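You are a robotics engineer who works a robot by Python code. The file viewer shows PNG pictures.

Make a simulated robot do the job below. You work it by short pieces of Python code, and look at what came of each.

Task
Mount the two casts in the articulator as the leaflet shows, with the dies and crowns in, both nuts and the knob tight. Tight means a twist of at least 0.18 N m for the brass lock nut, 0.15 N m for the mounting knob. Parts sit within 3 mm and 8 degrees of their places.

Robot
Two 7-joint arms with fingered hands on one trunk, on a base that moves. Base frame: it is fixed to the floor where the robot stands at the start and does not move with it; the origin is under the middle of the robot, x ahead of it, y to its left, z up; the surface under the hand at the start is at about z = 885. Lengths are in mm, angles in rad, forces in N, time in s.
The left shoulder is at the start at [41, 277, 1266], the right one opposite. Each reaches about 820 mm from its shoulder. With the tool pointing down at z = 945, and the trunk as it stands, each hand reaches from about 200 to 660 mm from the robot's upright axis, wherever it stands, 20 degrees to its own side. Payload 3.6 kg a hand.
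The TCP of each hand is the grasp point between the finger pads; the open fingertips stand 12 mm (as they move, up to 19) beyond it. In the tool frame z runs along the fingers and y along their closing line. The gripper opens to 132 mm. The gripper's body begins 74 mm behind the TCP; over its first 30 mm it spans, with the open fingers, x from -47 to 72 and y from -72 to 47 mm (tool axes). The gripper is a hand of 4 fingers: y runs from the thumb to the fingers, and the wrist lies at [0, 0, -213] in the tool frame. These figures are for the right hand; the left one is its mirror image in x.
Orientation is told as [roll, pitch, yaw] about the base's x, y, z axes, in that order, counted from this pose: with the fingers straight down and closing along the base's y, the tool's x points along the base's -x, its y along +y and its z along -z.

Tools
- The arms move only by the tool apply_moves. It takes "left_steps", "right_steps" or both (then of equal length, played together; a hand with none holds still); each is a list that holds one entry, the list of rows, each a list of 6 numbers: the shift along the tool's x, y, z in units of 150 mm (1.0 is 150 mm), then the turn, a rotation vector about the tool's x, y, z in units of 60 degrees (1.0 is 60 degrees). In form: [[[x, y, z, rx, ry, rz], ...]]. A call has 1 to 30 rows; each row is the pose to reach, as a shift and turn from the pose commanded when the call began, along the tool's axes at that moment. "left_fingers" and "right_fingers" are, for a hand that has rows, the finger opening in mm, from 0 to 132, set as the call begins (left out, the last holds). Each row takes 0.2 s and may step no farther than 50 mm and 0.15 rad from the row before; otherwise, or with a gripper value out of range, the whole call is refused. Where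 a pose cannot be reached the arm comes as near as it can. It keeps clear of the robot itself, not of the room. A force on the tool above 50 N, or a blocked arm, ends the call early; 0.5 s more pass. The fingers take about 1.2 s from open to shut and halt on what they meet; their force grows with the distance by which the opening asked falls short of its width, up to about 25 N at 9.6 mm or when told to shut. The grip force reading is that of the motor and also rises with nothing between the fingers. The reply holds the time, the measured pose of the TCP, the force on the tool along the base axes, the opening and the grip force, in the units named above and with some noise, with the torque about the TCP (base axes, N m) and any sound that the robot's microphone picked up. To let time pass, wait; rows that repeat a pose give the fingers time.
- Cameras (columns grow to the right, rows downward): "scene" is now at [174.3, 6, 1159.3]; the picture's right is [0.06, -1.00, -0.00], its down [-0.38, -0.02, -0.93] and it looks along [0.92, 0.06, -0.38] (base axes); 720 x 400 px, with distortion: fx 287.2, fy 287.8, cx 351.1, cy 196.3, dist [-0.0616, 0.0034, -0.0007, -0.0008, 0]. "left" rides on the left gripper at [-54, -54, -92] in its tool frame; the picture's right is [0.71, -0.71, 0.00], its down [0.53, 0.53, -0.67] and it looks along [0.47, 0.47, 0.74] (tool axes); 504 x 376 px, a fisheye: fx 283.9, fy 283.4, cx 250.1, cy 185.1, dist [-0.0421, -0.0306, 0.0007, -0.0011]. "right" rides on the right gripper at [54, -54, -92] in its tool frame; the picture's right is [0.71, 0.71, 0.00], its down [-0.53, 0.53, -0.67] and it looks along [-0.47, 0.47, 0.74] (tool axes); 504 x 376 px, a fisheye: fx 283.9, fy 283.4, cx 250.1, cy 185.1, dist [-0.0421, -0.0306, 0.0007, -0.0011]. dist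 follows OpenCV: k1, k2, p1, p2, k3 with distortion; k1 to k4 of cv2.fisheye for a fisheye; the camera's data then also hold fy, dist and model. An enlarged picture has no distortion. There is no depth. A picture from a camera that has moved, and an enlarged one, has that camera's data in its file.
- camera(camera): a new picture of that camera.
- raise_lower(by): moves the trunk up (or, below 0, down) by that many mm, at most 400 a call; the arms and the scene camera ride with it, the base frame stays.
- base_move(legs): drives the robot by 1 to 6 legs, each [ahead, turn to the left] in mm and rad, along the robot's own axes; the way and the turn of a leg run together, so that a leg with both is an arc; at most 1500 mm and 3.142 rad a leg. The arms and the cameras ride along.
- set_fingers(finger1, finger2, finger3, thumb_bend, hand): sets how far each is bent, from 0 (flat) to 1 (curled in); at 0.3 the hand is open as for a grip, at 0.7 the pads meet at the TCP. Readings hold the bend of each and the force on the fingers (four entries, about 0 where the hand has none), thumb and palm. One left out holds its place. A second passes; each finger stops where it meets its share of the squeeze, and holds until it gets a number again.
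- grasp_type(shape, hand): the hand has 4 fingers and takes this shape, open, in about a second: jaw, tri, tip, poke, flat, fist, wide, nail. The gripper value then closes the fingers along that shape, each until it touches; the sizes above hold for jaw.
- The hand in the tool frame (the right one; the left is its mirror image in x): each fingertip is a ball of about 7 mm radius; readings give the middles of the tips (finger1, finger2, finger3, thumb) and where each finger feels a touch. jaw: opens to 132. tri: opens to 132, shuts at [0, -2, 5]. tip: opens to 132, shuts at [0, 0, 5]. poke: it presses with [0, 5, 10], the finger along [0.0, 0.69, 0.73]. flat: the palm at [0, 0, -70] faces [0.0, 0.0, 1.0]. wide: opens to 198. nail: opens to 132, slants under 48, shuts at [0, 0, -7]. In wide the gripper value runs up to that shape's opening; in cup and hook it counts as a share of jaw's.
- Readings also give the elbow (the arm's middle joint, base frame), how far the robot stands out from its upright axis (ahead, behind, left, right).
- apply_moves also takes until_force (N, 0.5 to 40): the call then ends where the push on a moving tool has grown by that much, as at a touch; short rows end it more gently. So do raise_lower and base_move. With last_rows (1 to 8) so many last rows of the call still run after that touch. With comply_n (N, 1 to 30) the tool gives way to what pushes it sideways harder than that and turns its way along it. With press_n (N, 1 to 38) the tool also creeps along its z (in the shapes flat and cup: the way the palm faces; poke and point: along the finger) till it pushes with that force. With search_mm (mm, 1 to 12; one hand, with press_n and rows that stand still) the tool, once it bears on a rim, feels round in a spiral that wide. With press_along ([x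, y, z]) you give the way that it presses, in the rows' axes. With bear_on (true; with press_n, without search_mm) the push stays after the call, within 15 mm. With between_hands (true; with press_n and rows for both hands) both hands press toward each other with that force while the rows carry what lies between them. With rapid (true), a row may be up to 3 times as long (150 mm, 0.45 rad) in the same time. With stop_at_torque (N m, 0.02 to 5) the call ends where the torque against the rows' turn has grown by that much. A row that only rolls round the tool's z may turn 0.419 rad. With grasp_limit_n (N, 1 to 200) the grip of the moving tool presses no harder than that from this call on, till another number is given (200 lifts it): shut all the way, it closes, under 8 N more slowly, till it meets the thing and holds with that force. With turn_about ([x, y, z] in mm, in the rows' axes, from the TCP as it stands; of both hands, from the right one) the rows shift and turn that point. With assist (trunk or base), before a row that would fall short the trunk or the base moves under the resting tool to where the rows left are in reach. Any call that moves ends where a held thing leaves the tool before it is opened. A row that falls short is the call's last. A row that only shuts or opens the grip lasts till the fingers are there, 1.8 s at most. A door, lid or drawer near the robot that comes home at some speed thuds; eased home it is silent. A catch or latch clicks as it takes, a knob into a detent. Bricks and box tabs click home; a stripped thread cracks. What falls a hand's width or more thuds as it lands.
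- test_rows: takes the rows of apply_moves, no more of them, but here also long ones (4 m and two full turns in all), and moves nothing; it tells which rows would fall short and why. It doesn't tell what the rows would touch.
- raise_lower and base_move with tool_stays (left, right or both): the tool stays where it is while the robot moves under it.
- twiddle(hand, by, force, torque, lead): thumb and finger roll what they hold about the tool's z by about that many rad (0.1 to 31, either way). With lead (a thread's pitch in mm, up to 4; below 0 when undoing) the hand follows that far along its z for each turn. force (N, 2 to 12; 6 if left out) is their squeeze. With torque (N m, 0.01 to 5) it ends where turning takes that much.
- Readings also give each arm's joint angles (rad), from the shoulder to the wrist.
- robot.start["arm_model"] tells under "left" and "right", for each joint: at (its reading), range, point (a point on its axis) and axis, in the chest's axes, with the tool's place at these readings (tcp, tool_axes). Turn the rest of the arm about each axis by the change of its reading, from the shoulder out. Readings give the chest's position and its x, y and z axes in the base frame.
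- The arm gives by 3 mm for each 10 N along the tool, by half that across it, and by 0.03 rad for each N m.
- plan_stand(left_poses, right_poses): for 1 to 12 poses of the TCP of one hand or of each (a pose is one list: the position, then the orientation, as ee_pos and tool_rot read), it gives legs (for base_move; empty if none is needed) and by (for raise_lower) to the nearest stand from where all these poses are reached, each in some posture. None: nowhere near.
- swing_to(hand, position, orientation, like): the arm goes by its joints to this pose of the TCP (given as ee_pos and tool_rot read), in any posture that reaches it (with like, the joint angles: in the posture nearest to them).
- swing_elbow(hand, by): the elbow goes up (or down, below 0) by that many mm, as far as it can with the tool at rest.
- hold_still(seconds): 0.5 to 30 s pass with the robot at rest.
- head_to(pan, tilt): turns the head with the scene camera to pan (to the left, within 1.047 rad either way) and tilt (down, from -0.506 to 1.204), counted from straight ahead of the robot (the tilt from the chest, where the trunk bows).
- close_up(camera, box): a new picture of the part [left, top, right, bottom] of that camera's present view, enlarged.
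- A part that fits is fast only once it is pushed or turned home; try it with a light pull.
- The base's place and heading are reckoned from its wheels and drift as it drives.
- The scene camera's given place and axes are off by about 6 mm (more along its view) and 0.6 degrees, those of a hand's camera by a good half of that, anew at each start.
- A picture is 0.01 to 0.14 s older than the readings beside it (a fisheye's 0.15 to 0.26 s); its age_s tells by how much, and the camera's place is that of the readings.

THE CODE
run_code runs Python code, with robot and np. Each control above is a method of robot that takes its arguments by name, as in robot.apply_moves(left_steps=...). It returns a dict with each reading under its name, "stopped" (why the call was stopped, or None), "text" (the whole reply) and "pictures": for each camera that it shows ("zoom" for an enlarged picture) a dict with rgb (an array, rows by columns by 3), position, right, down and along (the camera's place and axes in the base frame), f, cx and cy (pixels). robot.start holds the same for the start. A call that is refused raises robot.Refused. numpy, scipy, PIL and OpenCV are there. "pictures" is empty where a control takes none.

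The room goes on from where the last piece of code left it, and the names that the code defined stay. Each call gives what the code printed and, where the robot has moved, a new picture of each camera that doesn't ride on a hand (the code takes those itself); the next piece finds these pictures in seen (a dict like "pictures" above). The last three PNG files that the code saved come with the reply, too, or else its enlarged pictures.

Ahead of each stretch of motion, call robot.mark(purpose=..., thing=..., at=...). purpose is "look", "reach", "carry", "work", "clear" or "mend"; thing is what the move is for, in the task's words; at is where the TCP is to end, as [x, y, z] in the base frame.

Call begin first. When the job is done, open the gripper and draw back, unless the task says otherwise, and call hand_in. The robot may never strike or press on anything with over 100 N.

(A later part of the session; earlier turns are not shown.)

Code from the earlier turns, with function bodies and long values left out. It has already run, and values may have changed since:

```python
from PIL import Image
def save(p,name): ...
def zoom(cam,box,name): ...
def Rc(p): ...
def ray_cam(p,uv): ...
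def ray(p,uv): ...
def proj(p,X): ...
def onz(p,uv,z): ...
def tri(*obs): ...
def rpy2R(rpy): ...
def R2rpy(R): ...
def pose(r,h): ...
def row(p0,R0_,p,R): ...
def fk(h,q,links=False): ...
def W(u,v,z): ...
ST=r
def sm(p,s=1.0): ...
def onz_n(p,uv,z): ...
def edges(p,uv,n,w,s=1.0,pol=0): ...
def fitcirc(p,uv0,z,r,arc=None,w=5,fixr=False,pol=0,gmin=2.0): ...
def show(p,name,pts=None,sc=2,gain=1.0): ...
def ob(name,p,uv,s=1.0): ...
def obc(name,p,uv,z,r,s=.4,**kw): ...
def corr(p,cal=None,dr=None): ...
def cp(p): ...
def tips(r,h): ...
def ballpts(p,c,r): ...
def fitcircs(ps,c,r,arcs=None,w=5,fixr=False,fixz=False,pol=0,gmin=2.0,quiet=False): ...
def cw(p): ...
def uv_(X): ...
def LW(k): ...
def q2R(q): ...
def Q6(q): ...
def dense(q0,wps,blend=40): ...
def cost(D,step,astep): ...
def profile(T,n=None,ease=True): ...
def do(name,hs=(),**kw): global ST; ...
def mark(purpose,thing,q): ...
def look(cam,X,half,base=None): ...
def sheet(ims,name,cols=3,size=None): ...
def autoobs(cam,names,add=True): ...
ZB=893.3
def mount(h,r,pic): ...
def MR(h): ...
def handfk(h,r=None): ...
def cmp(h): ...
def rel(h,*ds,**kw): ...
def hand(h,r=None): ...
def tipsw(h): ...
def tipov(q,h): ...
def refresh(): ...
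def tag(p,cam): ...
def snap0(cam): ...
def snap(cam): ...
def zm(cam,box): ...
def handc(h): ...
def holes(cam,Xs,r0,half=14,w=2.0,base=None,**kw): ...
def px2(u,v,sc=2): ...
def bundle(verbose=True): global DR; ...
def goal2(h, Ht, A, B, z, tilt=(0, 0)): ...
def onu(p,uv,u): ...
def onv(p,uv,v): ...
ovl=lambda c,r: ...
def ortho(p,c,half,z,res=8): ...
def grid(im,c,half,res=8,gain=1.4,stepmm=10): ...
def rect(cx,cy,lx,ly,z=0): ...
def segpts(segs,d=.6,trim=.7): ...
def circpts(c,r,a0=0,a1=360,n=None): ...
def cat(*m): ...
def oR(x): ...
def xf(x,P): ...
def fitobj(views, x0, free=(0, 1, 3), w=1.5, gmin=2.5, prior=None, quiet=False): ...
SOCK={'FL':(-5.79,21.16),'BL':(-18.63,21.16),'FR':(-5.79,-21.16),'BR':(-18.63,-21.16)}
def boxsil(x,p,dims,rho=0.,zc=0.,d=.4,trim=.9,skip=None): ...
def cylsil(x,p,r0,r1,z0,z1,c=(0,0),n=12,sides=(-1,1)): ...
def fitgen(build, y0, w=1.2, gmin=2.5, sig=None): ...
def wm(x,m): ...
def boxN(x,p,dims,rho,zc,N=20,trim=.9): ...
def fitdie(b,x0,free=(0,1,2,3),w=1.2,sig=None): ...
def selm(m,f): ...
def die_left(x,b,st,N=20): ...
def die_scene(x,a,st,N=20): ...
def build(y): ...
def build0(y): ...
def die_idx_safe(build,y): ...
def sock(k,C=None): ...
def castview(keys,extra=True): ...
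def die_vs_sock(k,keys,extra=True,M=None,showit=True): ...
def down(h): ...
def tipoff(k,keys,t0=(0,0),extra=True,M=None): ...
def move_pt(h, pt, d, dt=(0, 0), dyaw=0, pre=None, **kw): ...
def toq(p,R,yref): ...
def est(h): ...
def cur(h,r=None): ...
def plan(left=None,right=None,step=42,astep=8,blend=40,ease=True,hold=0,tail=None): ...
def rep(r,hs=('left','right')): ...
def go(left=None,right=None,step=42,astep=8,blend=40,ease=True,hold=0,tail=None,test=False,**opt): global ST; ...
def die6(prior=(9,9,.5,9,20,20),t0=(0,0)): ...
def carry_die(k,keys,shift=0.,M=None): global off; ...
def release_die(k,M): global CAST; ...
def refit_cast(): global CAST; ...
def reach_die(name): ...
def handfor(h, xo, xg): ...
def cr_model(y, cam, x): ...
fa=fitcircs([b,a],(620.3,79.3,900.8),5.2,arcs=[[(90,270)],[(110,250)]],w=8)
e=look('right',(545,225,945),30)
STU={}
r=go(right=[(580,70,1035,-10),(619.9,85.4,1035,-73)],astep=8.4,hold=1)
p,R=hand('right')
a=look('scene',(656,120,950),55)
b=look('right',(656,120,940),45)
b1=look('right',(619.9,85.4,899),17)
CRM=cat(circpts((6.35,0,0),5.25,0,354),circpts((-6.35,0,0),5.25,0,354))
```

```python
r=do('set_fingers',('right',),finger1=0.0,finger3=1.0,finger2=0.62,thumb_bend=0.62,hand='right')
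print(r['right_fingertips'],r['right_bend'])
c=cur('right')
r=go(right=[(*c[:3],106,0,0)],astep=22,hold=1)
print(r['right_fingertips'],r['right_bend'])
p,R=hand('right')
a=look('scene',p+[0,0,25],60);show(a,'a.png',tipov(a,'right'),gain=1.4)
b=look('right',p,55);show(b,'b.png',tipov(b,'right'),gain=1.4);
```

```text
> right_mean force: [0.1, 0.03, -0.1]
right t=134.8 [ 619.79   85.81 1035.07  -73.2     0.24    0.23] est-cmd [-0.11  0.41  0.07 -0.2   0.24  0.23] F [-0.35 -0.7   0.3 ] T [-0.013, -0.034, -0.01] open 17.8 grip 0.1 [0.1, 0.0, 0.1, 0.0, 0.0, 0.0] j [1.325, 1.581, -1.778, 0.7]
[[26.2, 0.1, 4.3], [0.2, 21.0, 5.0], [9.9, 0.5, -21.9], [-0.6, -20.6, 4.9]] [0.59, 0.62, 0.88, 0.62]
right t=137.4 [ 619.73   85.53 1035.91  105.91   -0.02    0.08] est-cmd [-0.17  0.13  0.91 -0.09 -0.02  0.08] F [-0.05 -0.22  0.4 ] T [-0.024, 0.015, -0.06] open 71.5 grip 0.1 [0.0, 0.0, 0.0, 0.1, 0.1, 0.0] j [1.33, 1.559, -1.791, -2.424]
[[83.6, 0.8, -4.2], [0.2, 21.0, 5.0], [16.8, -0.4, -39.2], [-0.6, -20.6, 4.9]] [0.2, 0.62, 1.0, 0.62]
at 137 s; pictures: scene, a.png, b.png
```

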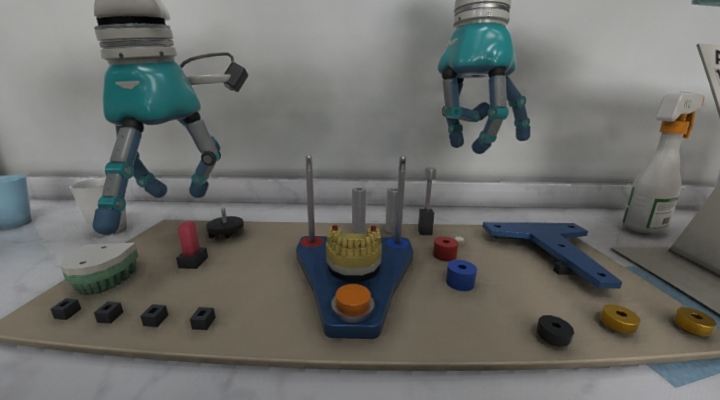

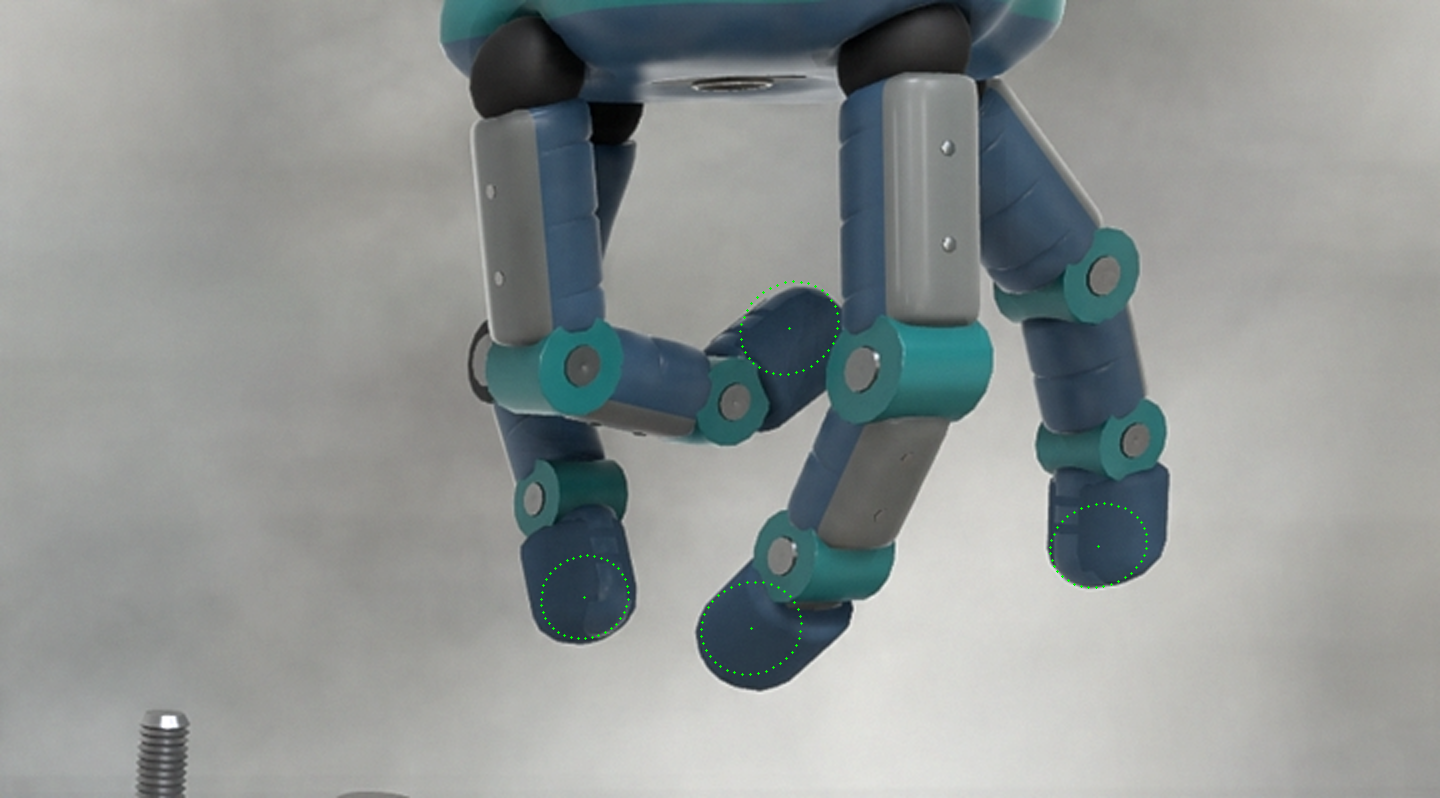

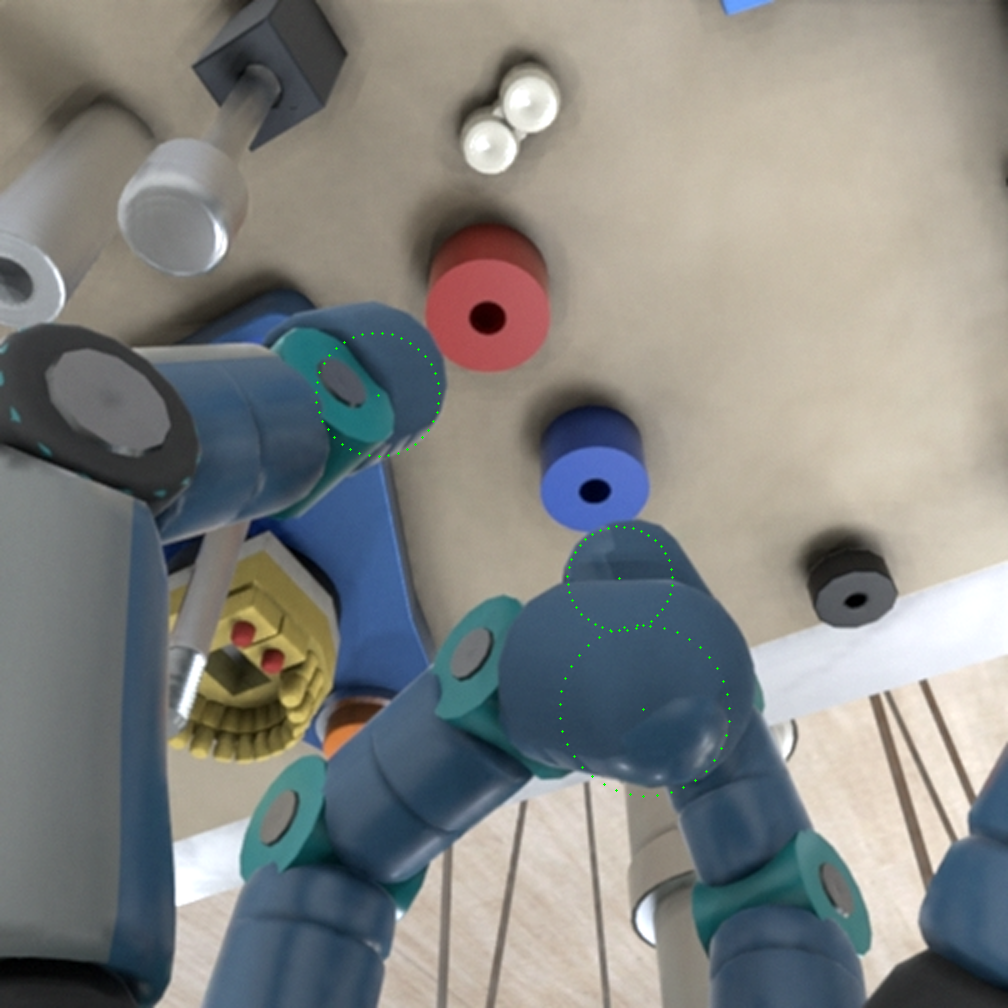

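```python
ims=autoobs('right',['redsp','bluesp','knob','Tl','Tm','Tf','sl2'])
sd=bundle(1)
b2=look('right',(619.9,85.4,899),17);b1=cw(b1['raw']);a=look('scene',(620,80,898),14)
def crown_sil(x,p,g,arcs=None):
    # g: half pitch, top r, body r, body h, total h ; origin at the bottom middle
    cam=(p['position']-Q6(x)[:3])@oR(Q6(x));a0=np.degrees(np.arctan2(cam[1],cam[0]));ms=[]
    for s in (1,-1):
        ms+=[circpts((s*g[0],0,g[4]),g[1],a0+115,a0+245,22),circpts((s*g[0],0,0),g[2],a0-75,a0+75,22)]
    return cat(*ms)
def vis_crown(m,g,x,p):
    # drop points hidden by or lying inside the other lobe
    cam=(p['position']-Q6(x)[:3])@oR(Q6(x));k=[]
    for q in m[0]:
        s=-np.sign(q[0]) if abs(q[0])>0 else 1;d=(cam-q)/(cam[2]-q[2]);ok=abs(q[0])>2.2
        for z in np.linspace(0,g[4],9):
            w=q+d*(z-q[2])
            if np.hypot(w[0]-s*g[0],w[1])<g[2]+.5: ok=False
        k.append(ok)
    return np.array(k)
G0=np.array([6.35,5.6,6.2,5.4,7.9]);x0=np.array([620,85.4,ZB,107,0,0])
K=[vis_crown(crown_sil(x0,p,G0),G0,x0,p) for p in (b1,b2)]
def build(y):
    g=[y[3],y[4],y[5],5.4,y[6]];out=[]
    for p,k,dx in ((b1,K[0],y[7:9]),(b2,K[1],-y[7:9])):
        x=np.array([y[0]+dx[0],y[1]+dx[1],ZB,y[2],0,0]);m=crown_sil(x,p,g);out.append((p,*wm(x,(m[0][k],m[1][k]))))
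    x=np.array([y[0],y[1],ZB,y[2],0,0]);m=cat(circpts((-g[0],0,g[4]),g[1],-107-60,-107+60,16),circpts((-g[0],0,0),g[2],-107+170,-107+240,12),cylsil(x,a,g[2],g[2],.5,5,c=(-g[0],0),sides=(1,)))
    return out+[(a,*wm(x,m))]
y=fitgen(build,[620,85.4,107,6.35,5.6,6.2,7.9,0,0],w=1.,sig=[9,9,9,1,1,1,1,.6,.6])
sheet([show(b1,None,gain=1.2,sc=1),show(b2,None,gain=1.2,sc=1),show(a,None,gain=1.2,sc=1)],'a.png')
```

```text
right redsp d [0.32 0.34 0.  ] r 4.51 med 0.06 n 120 
right bluesp d [0.12 0.51 0.  ] r 4.50 med 0.04 n 120 
right knob d [-0.4   0.46  0.  ] r 3.49 med 0.19 n 120 
right Tl d [0.25 0.12 0.  ] r 5.00 med 0.22 n 120 
right Tm d [0.24 0.15 0.  ] r 4.33 med 0.07 n 110 
right Tf d [0.21 0.19 0.  ] r 4.09 med 0.09 n 119 
right sl2 d [0.63 0.37 0.  ] r 4.56 med 0.14 n 120 
scene [-2.22 -3.1  -4.03] [-0.1  -0.15 -0.4 ] sd [0.76 0.49 0.63] [0.06 0.11 0.06]
left [-3.77  1.32 -4.3 ] [-0.18 -0.14  0.08] sd [0.66 0.59 0.61] [0.09 0.12 0.11]
right [ 0.62 -0.05  0.06] [ 0.02  0.05 -0.38] sd [0.77 0.6  0.66] [0.08 0.1  0.1 ]
rms 0.4035087212012552
  fit [619.68  85.7  107.06   6.35   5.85   6.52   7.72  -0.08  -0.62] med 0.036 n 179
at 137 s; pictures: none, as the robot has not moved
```

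```python
CG=np.array([6.35,5.85,6.52,5.4,7.72]);CR1=np.array([619.68,85.7,ZB,107.06,0,0])
mark("reach","crowns",(619.7,85.7,907))
r=go(right=[(619.7,85.7,946,105,0.6,-2)],step=30,tail=[8,7,5],hold=2)
print(r['right_fingertips'],r['right_bend'],tipsw('right'))
p,R=hand('right')
a=look('scene',p+[0,0,25],75);show(a,'a.png',gain=1.4)
b=look('right',(619.7,85.7,898),20);m=crown_sil(CR1,b,CG);k=vis_crown(m,CG,CR1,b);x=fitobj([(b,(m[0][k],m[1][k]))],CR1,w=2);show(b,'b.png',gain=1.2,sc=1);print(x[:3]-p)
```

```text
> right_mean force: [0.27, -0.13, -0.19]
right t=139.3 [619.26  85.76 926.33 105.07   0.71  -1.83] est-cmd [-0.44  0.06  0.33  0.07  0.11  0.17] F [ 1.06 -0.57 -0.9 ] T [0.013, 0.034, 0.0] open 84.7 grip 0.1 [0.0, 0.0, 0.1, 0.0, 0.1, 0.1] j [1.41, 1.431, -1.59, -2.382]
[[96.1, 0.2, -10.0], [0.2, 21.0, 5.0], [16.8, -0.4, -39.2], [-0.6, -20.6, 4.9]] [0.06, 0.62, 1.0, 0.62] [[643.73  -7.21 935.96]
 [599.2   80.17 920.62]
 [622.76  69.15 965.46]
 [639.14  91.75 922.14]]
  fit [620.43  85.77 893.3  107.05   0.     0.  ] med 0.065 mm n 59
[  1.17   0.01 -33.03]
at 139 s; pictures: scene, a.png, b.png
```

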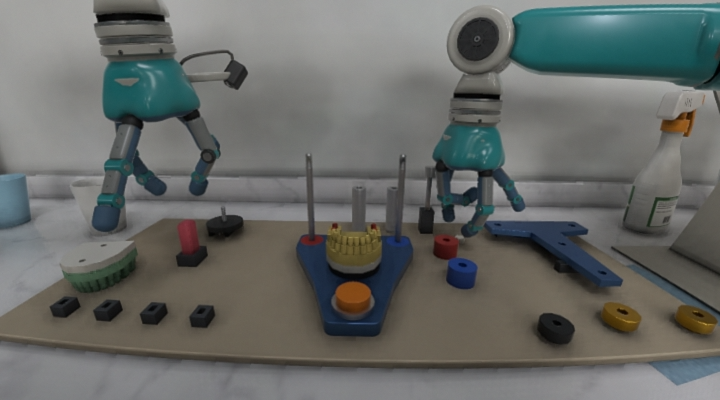

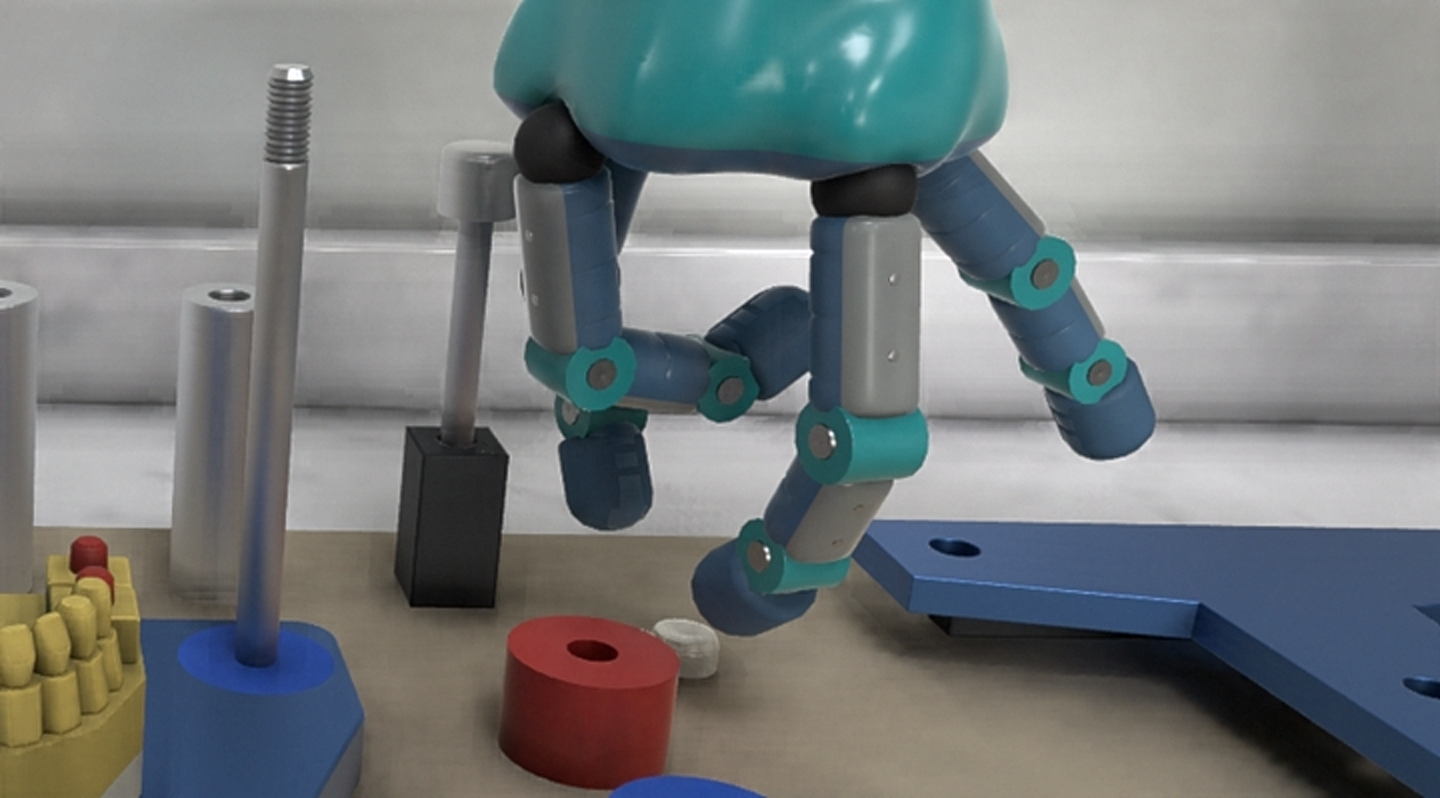

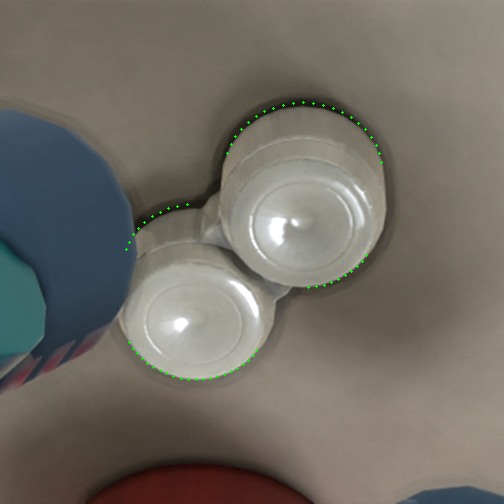

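```python
r=do('set_fingers',('right',),finger1=0.585,finger2=0.635,thumb_bend=0.635,hand='right')
print(r['right_fingertips'],r['right_bend'])
```

```text
> right_mean force: [-0.17, -0.12, -0.07]
right t=140.6 [619.51  85.16 926.56 104.99   0.7   -1.85] est-cmd [-0.19 -0.54  0.56 -0.01  0.1   0.15] F [ 0.51  0.02 -0.5 ] T [-0.003, -0.031, 0.02] open 61.1 grip 0.0 [0.0, 0.0, 0.1, 0.1, 0.0, 0.1] j [1.41, 1.431, -1.59, -2.382]
[[73.9, 0.7, 3.6], [0.5, 17.4, 4.8], [16.8, -0.4, -39.2], [0.0, -18.6, 5.4]] [0.29, 0.63, 1.0, 0.63]
at 141 s; pictures: scene
```

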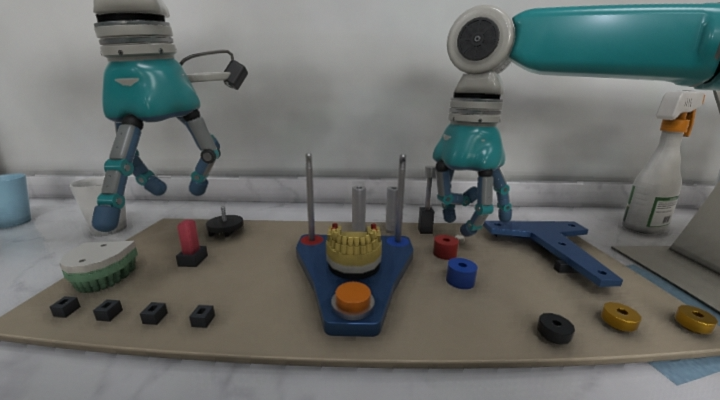

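```python
r=rel('right',(.5,.1,2.5),hold=8)
print(r['right_fingertips'],r['right_bend'])
p,R=hand('right')
b=look('right',(619.7,85.7,898),20);m=crown_sil(CR1,b,CG);k=vis_crown(m,CG,CR1,b);x=fitobj([(b,(m[0][k],m[1][k]))],CR1,w=2);show(b,'b.png',gain=1.2,sc=1);print(x[:3]-p)
```

```text
> right_mean force: [-0.07, -0.15, 0.45]
right t=142.9 [620.15  85.76 928.34 105.04   0.71  -1.83] est-cmd [-0.05 -0.04 -0.16  0.04  0.11  0.17] F [-0.05 -0.22  0.4 ] T [-0.007, -0.012, -0.04] open 20.1 grip 0.0 [0.1, 0.0, 0.0, 0.1, 0.0, 0.1] j [1.407, 1.433, -1.592, -2.386]
[[30.4, 0.1, 7.2], [0.5, 17.4, 4.8], [16.8, -0.4, -39.2], [0.0, -18.6, 5.4]] [0.55, 0.63, 1.0, 0.63]
  fit [620.1   86.01 893.3  106.76   0.     0.  ] med 0.076 mm n 57
[ -0.05   0.25 -35.04]
at 143 s; pictures: scene, b.png
```

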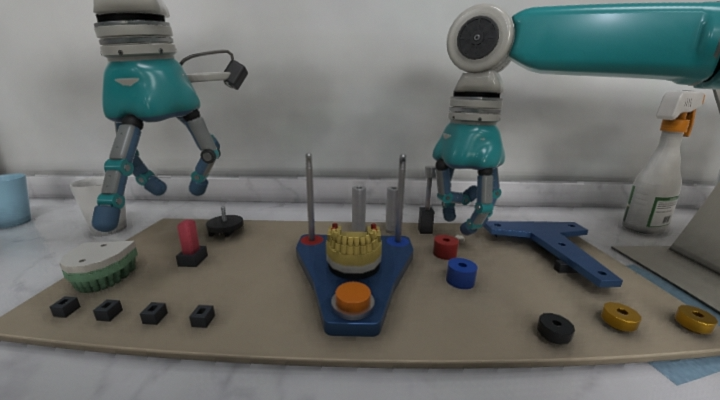

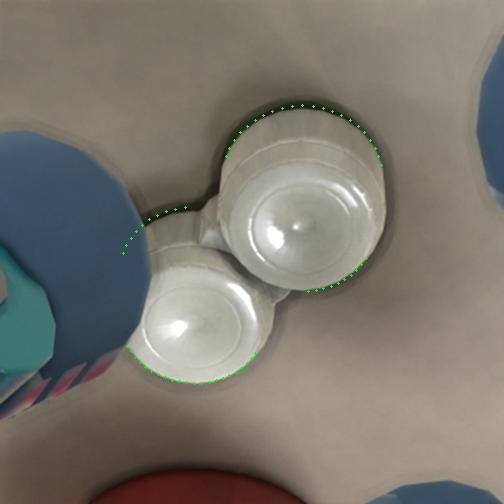

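```python
import inspect
pr=cw(snap('right'));ps=cw(snap('scene'));pl=cw(snap('left'))
z=look('right',(619.7,85.7,905),35)
sheet([show(pr,None,sc=1.5,gain=1.3),show(z,None,sc=1,gain=1.3)],'a.png',cols=2,size=560)
show(ps,'b.png',sc=2)
print(cur('right'),est('right'));print(tipsw('right'));print({k:v for k,v in ST.items() if 'right' in k})
```

```text
[620.2  85.8 928.5 105.    0.6  -2. ] [620.15  85.76 928.34 105.04   0.71  -1.83]
[[628.17  56.47 921.03]
 [603.64  80.83 922.95]
 [623.65  69.16 967.47]
 [638.28  90.65 923.57]]
{'right_ee_pos': [624.0, -58.9, 929.3], 'right_tool_rot': [-0.034, -0.002, 1.6], 'right_wrist_force': [-0.1, -0.2, 0.4], 'right_mean force': [-0.07, -0.15, 0.45], 'right_torque': [-0.01, -0.01, -0.04], 'right_opening': 20.1, 'right_finger_force': 0.0, 'right_shape': 'fingers', 'right_bend': [0.55, 0.63, 1.0, 0.63], 'right_finger forces': [0.1, 0.0, 0.0, 0.1, 0.0, 0.1], 'right_fingertips': [[30.4, 0.1, 7.2], [0.5, 17.4, 4.8], [16.8, -0.4, -39.2], [0.0, -18.6, 5.4]], 'right_joint angles': [1.365, 0.651, -1.138, 1.407, 1.433, -1.592, -2.386], 'right_elbow': [390.8, -244.8, 1131.5], "right joints allow a turn about the tool's z of": [5.585, -0.524]}
at 143 s; pictures: a.png, b.png
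```

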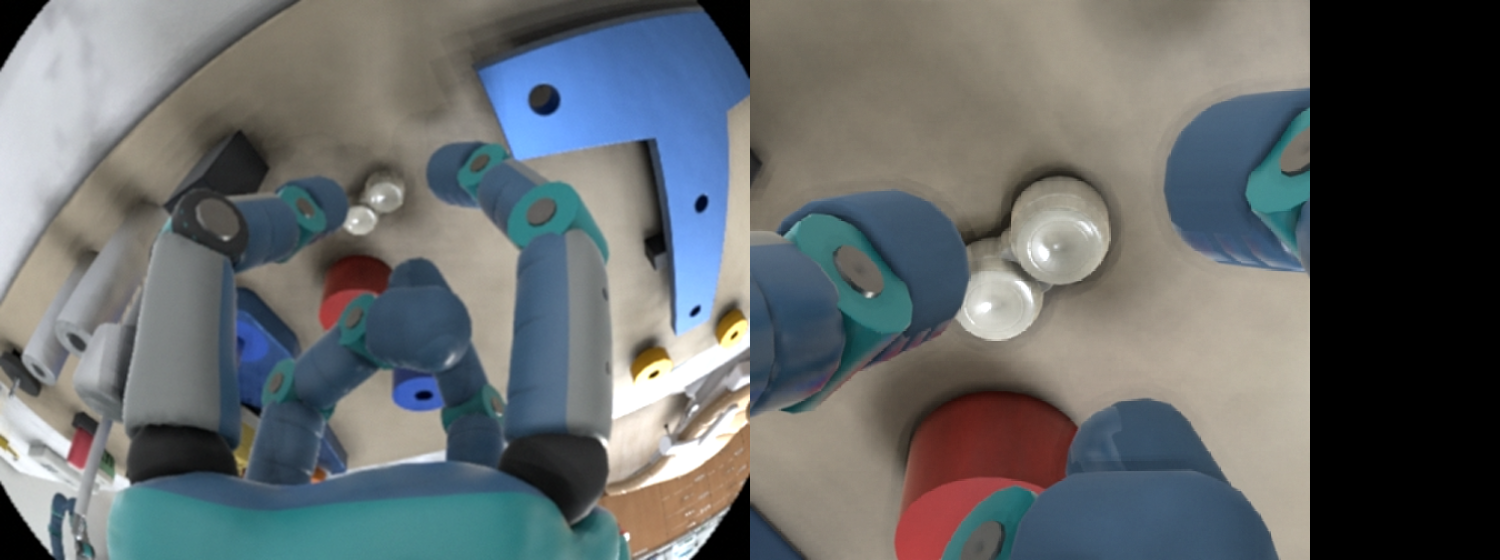

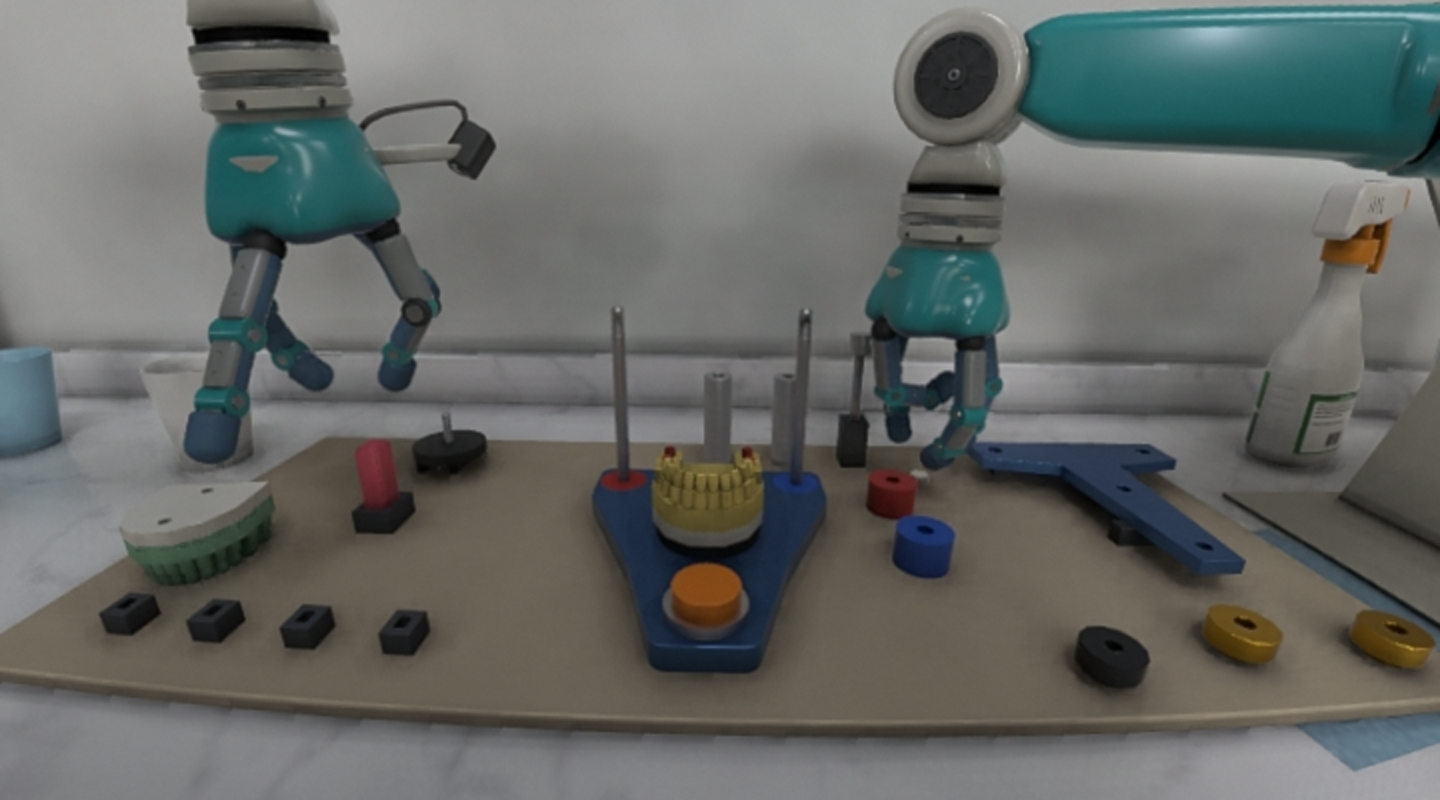

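```python
mark('reach','crown pair',(620.2,85.8,907))
r=rel('right',(0,0,-21.5),step=8,until_force=3,hold=2)
print(r['stopped']);print(tipsw('right'),ST['right_fingertips'],ST['right_bend'],ST['right_finger forces'])
z=look('right',(619.7,85.7,900),28);z2=look('scene',(630,85.7,935),65)
sheet([show(z,None,sc=1,gain=1.3),show(z2,None,sc=1,gain=1.5)],'a.png',cols=2,size=700)
```

```text
> right_mean force: [-0.21, -0.12, 0.15]
right t=144.4 [619.06  86.02 906.78 105.09   0.7   -1.82] est-cmd [-1.14  0.22 -0.22  0.09  0.1   0.18] F [ 0.05  0.22 -0.2 ] T [-0.01, -0.002, -0.04] open 17.0 grip 0.0 [0.0, 0.1, 0.0, 0.0, 0.0, 0.0] j [1.4, 1.405, -1.56, -2.388]
None
[[626.04  60.79 901.69]
 [602.55  81.07 901.39]
 [622.58  69.42 945.91]
 [637.18  90.93 902.02]] [[26.2, 0.0, 5.0], [0.5, 17.4, 4.8], [16.8, -0.4, -39.2], [0.0, -18.6, 5.4]] [0.58, 0.63, 1.0, 0.63] [0.0, 0.1, 0.0, 0.0, 0.0, 0.0]
at 144 s; pictures: scene
```

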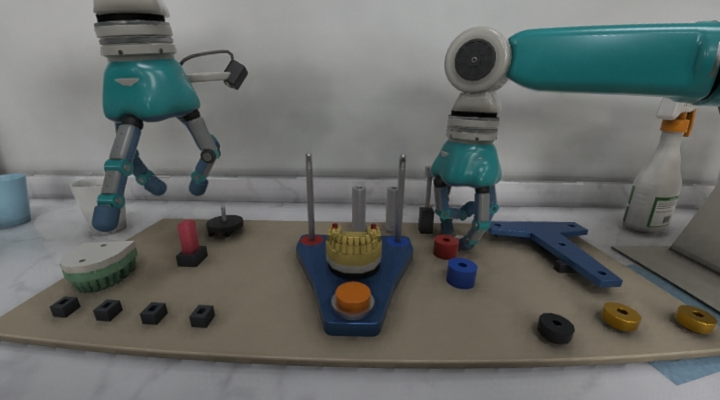

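View a.png

```text
The path a.png is not an absolute path, it should start with `/`. Maybe you meant /a.png?
```

```python
x=fitgen(lambda y:[(z,)+tuple((lambda m,k:(xf(Q6([y[0],y[1],y[2],y[3]]),m[0][k]),m[1][k]@oR(Q6([0,0,0,y[3]])).T))(crown_sil([619.7,85.7,893.3,107],z,CG),vis_crown(crown_sil([619.7,85.7,893.3,107],z,CG),CG,[619.7,85.7,893.3,107],z)))],[619.7,85.7,893.3,107],sig=[3,3,.3,10])
sheet([show(z,None,sc=1,gain=1.3),show(z2,None,sc=1,gain=1.5)],'a.png',cols=2,size=560)
print(z['rgb'].shape,z2['rgb'].shape)
```

```text
fit [618.37  86.25 891.48 107.08] med 0.035 n 67
(504, 504, 3) (399, 720, 3)
at 144 s; pictures: none, as the robot has not moved
```

```python
_sheet=sheet
def sheet(ims,name,cols=3,size=None):
    _sheet(ims,name,cols,size);im=Image.open(name)
    if im.size[0]>1950:
        s=1950/im.size[0];im.resize((1950,int(im.size[1]*s)),Image.LANCZOS).save(name)
sheet([show(z,None,sc=2,gain=1.3),show(z2,None,sc=2,gain=1.5)],'a.png',cols=2,size=560)
```

```text
at 144 s; pictures: a.png
```

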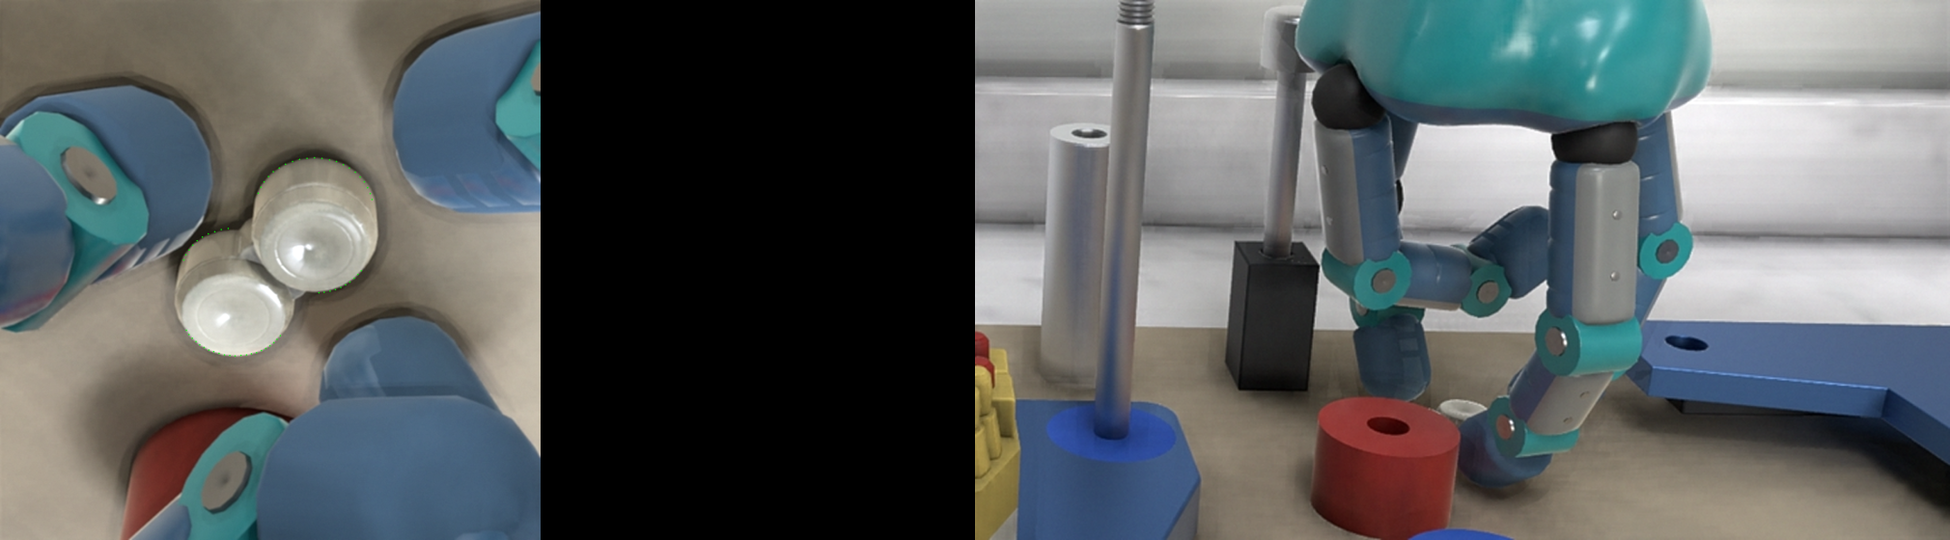

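```python
r=rel('right',(0,0,-3.2),step=1.6,until_force=1.5,hold=0)
print(r['stopped'],ST['right_finger forces'])
z=look('right',(619.7,85.7,900),28)
def fitcrown(ps,x0,free=(0,1,2,3),sig=(3,3,3,10,10,10),w=1.2,mask=None):
    x0=Q6(x0);free=list(free);M=[]
    for p in ps:
        m=crown_sil(x0,p,CG);k=vis_crown(m,CG,x0,p)
        if mask is not None: k&=mask(p,xf(x0,m[0]))
        M.append((p,(m[0][k],m[1][k])))
    return fitobj(M,x0,free=free,w=w,prior=sig)
x=fitcrown([z],[618.5,86.2,892.5,107]);print(x[:3]-hand('right')[0])
```

```text
STOPPED: stopped in row 4 (right hand): the force on the tool changed by as much as was asked; the commanded pose now lies on the row's line, as far along as the tool got
  > right_touch: [-, [0.2, 17.4, 13.2], -, -]
right t=145.7 [619.13  86.08 905.84 105.08   0.69  -1.81] est-cmd [-1.07  0.28  2.04  0.08  0.09  0.19] F [ 0.36 -0.22  2.5 ] T [-0.019, 0.037, 0.04] open 17.0 grip 1.1 [0.0, 1.8, 0.0, 0.0, 0.0, 0.1] j [1.4, 1.403, -1.56, -2.388]
stopped in row 4 (right hand): the force on the tool changed by as much as was asked; the commanded pose now lies on the row's line, as far along as the tool got [0.0, 1.8, 0.0, 0.0, 0.0, 0.1]
  fit [619.18  86.23 891.88 107.12   0.     0.  ] med 0.032 mm n 68
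[  0.05   0.16 -13.97]
at 146 s; pictures: scene, 819_zoom.png
```

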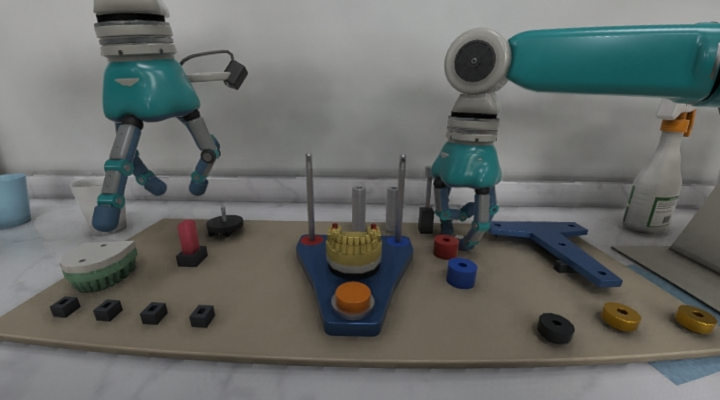

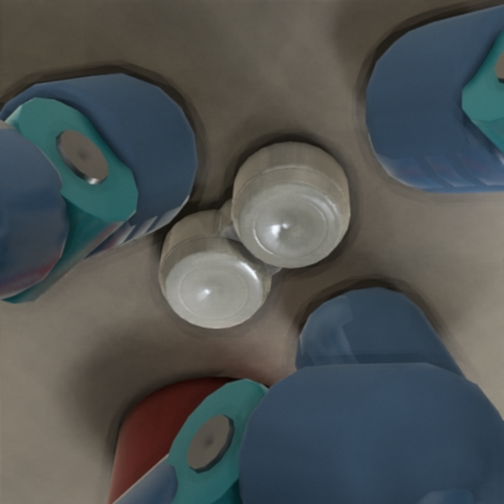

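```python
r=do('set_fingers',('right',),hand='right',finger2=0.76,thumb_bend=0.76)
print(ST['right_fingertips'],ST['right_bend'],ST['right_finger forces'],ST.get('right_touch'))
z=look('right',(619.7,85.7,900),28);show(z,'a.png',sc=1.5,gain=1.3)
```

```text
> right_mean force: [0.27, -0.13, 1.41]
  > right_touch: [-, [0.5, 9.9, 7.3], -, [-0.1, -1.0, 8.9]]
right t=147.0 [619.33  86.36 906.9  105.04   0.76  -1.86] est-cmd [ 0.21  0.28  1.05 -0.04  0.07 -0.05] F [1.97 0.78 3.5 ] T [0.009, -0.039, 0.0] open 11.4 grip 6.0 [0.0, 4.6, 0.0, 0.0, 6.7, 0.0] j [1.4, 1.403, -1.56, -2.386]
[[26.2, 0.0, 5.0], [0.2, 13.9, 6.0], [16.8, -0.4, -39.2], [-0.6, 1.1, 2.1]] [0.58, 0.66, 1.0, 0.72] [0.0, 4.6, 0.0, 0.0, 6.7, 0.0] [None, [0.5, 9.9, 7.3], None, [-0.1, -1.0, 8.9]]
at 147 s; pictures: scene, a.png
```

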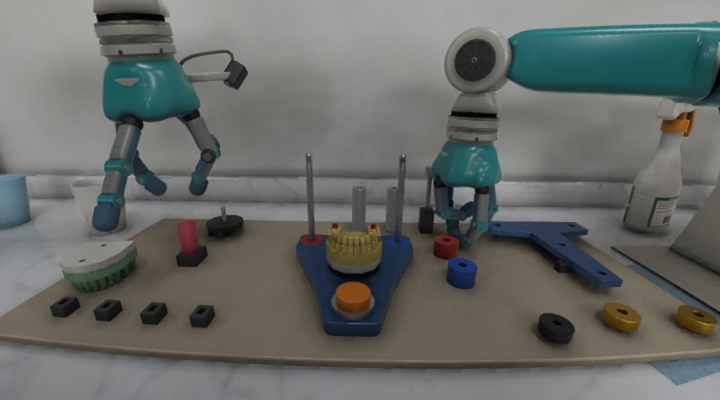

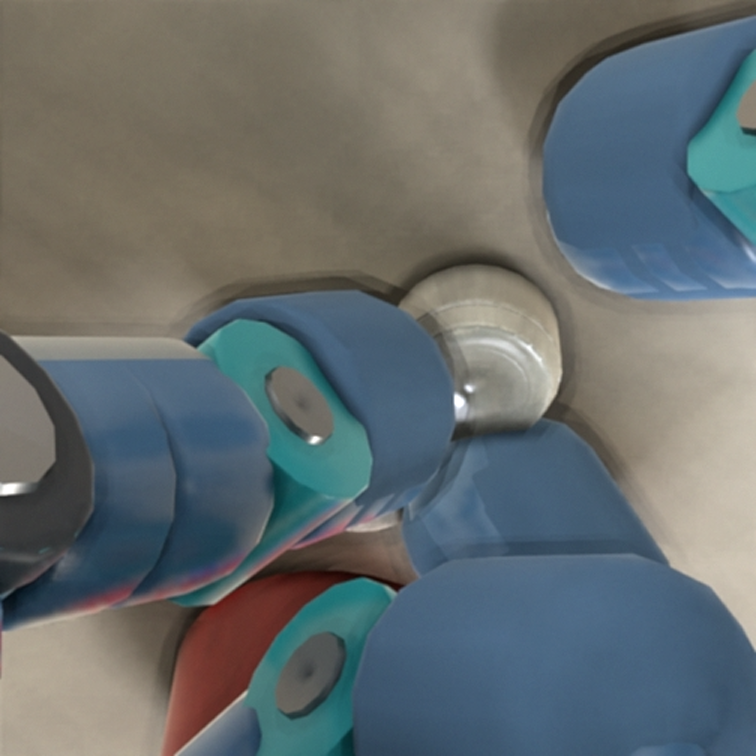

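```python
z2=look('scene',(620,85.7,900),30);z3=look('left',(620,85.7,900),50)
sheet([show(z2,None,sc=2,gain=1.6)]+([show(z3,None,sc=2,gain=1.4)] if z3 is not None else []),'a.png',cols=2,size=700)
x=fitobj([(z,circpts((0,0,7.72),5.85,0,360,40))],[621,79.5,893.3,107,0,0],free=(0,1),w=1.5)
print(tipsw('right'))
```

```text
fit [620.23  79.63 893.3  107.     0.     0.  ] med 0.101 mm n 15
[[626.29  61.12 901.79]
 [606.16  82.64 900.42]
 [622.81  69.72 946.02]
 [618.18  86.68 904.77]]
at 147 s; pictures: a.png
```

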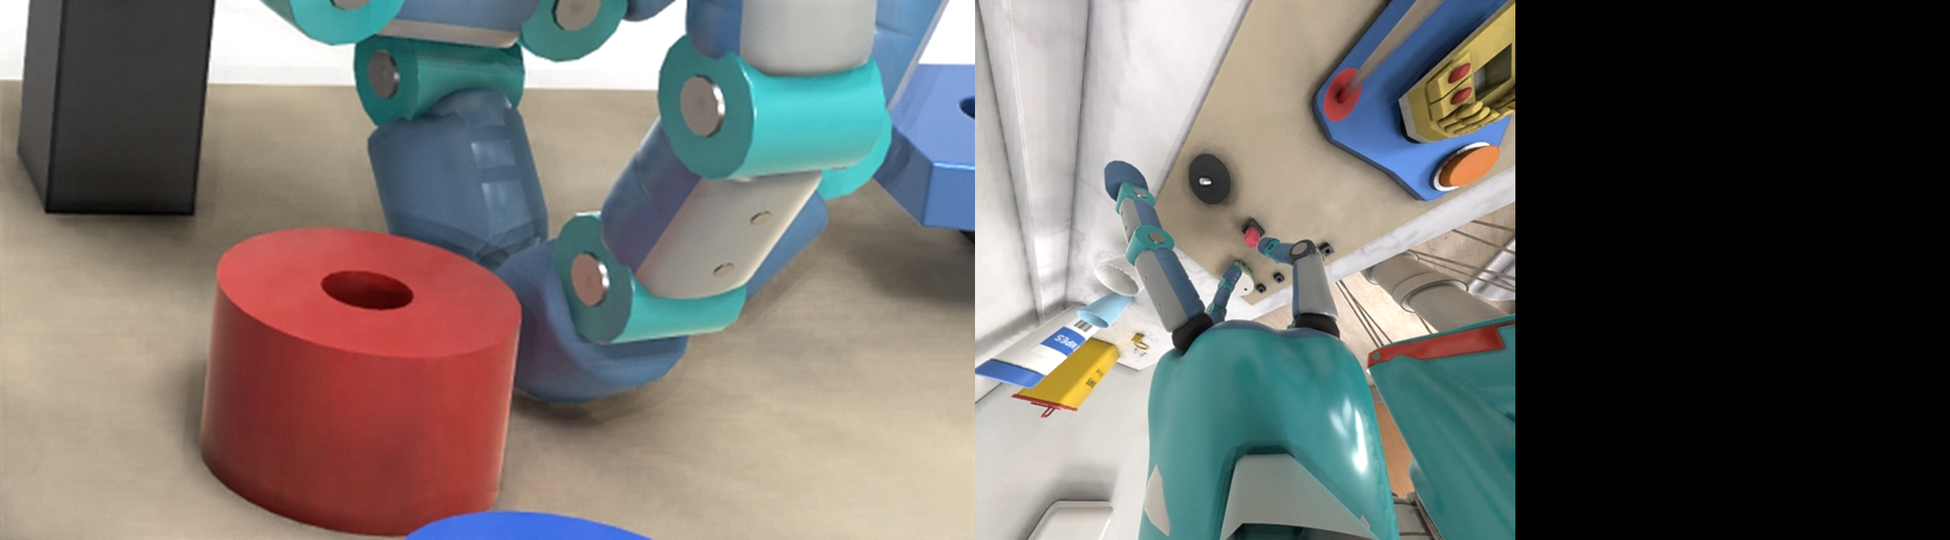

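```python
mark('mend','crown pair',cur('right'))
r=do('set_fingers',('right',),hand='right',finger2=0.635,thumb_bend=0.635)
print(ST['right_fingertips'],ST['right_bend'],ST['right_finger forces'],ST.get('right_touch'))
z=look('right',(619.7,85.7,900),28)
x=fitcrown([z],[618,86,892.5,107],w=3);print(x[:3]-hand('right')[0])
show(z,'a.png',sc=1.5,gain=1.3)
```

```text
> right_mean force: [0.16, 0.28, 0.74]
right t=148.3 [618.85  86.11 905.37 105.01   0.71  -1.83] est-cmd [-0.28  0.03 -0.47 -0.07  0.02 -0.02] F [-0.88 -0.62 -1.2 ] T [-0.012, 0.007, 0.0] open 15.2 grip 0.1 [0.0, 0.1, 0.0, 0.1, 0.1, 0.0] j [1.401, 1.403, -1.559, -2.386]
[[26.2, 0.0, 5.0], [-0.4, 18.7, 5.4], [16.8, -0.4, -39.2], [-0.2, -14.8, 5.6]] [0.58, 0.63, 1.0, 0.64] [0.0, 0.1, 0.0, 0.1, 0.1, 0.0] None
  fit [609.46  88.97 884.14 111.08   0.     0.  ] med 0.122 mm n 56
[ -9.39   2.86 -21.23]
at 148 s; pictures: scene, a.png
```

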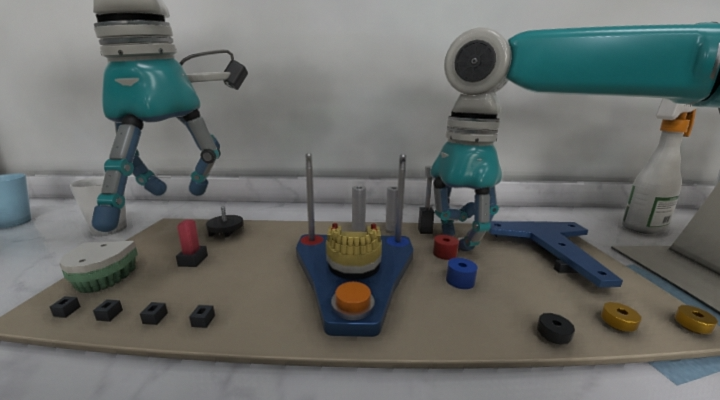

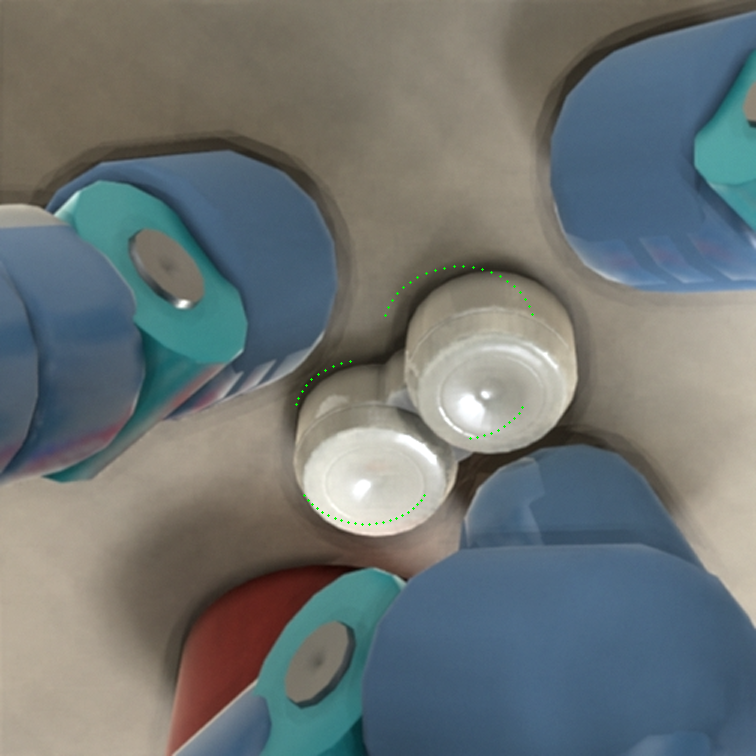

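```python
z.pop('_ov',None)
p,R=hand('right')
zb=p[2]-13.7
c1=onz(z,(491/1.5,393/1.5),zb+7.7);c2=onz(z,(377/1.5,482/1.5),zb+7.7);print(c1,c2)
m=(c1+c2)/2
x=fitcrown([z],[m[0],m[1],zb,np.degrees(np.arctan2(c2[1]-c1[1],c2[0]-c1[0]))],w=1.2,free=(0,1,3));print(x[:3]-p, R.T@(x[:3]-p))
z.pop('_ov',None)
x=fitcrown([z],x,w=1.0,free=(0,1,2,3));print(x[:3]-p, R.T@(x[:3]-p))
show(z,'a.png',sc=1.5,gain=1.3)
```

```text
[614.68  78.68 899.37] [611.05  90.93 899.37]
  fit [612.81  85.   891.67 104.74   0.     0.  ] med 0.054 mm n 68
[ -6.04  -1.11 -13.7 ] [-0.45  6.58 13.49]
  fit [612.35  85.28 890.98 105.23   0.     0.  ] med 0.039 mm n 69
[ -6.5   -0.83 -14.39] [-0.83  6.97 14.16]
at 148 s; pictures: a.png
```

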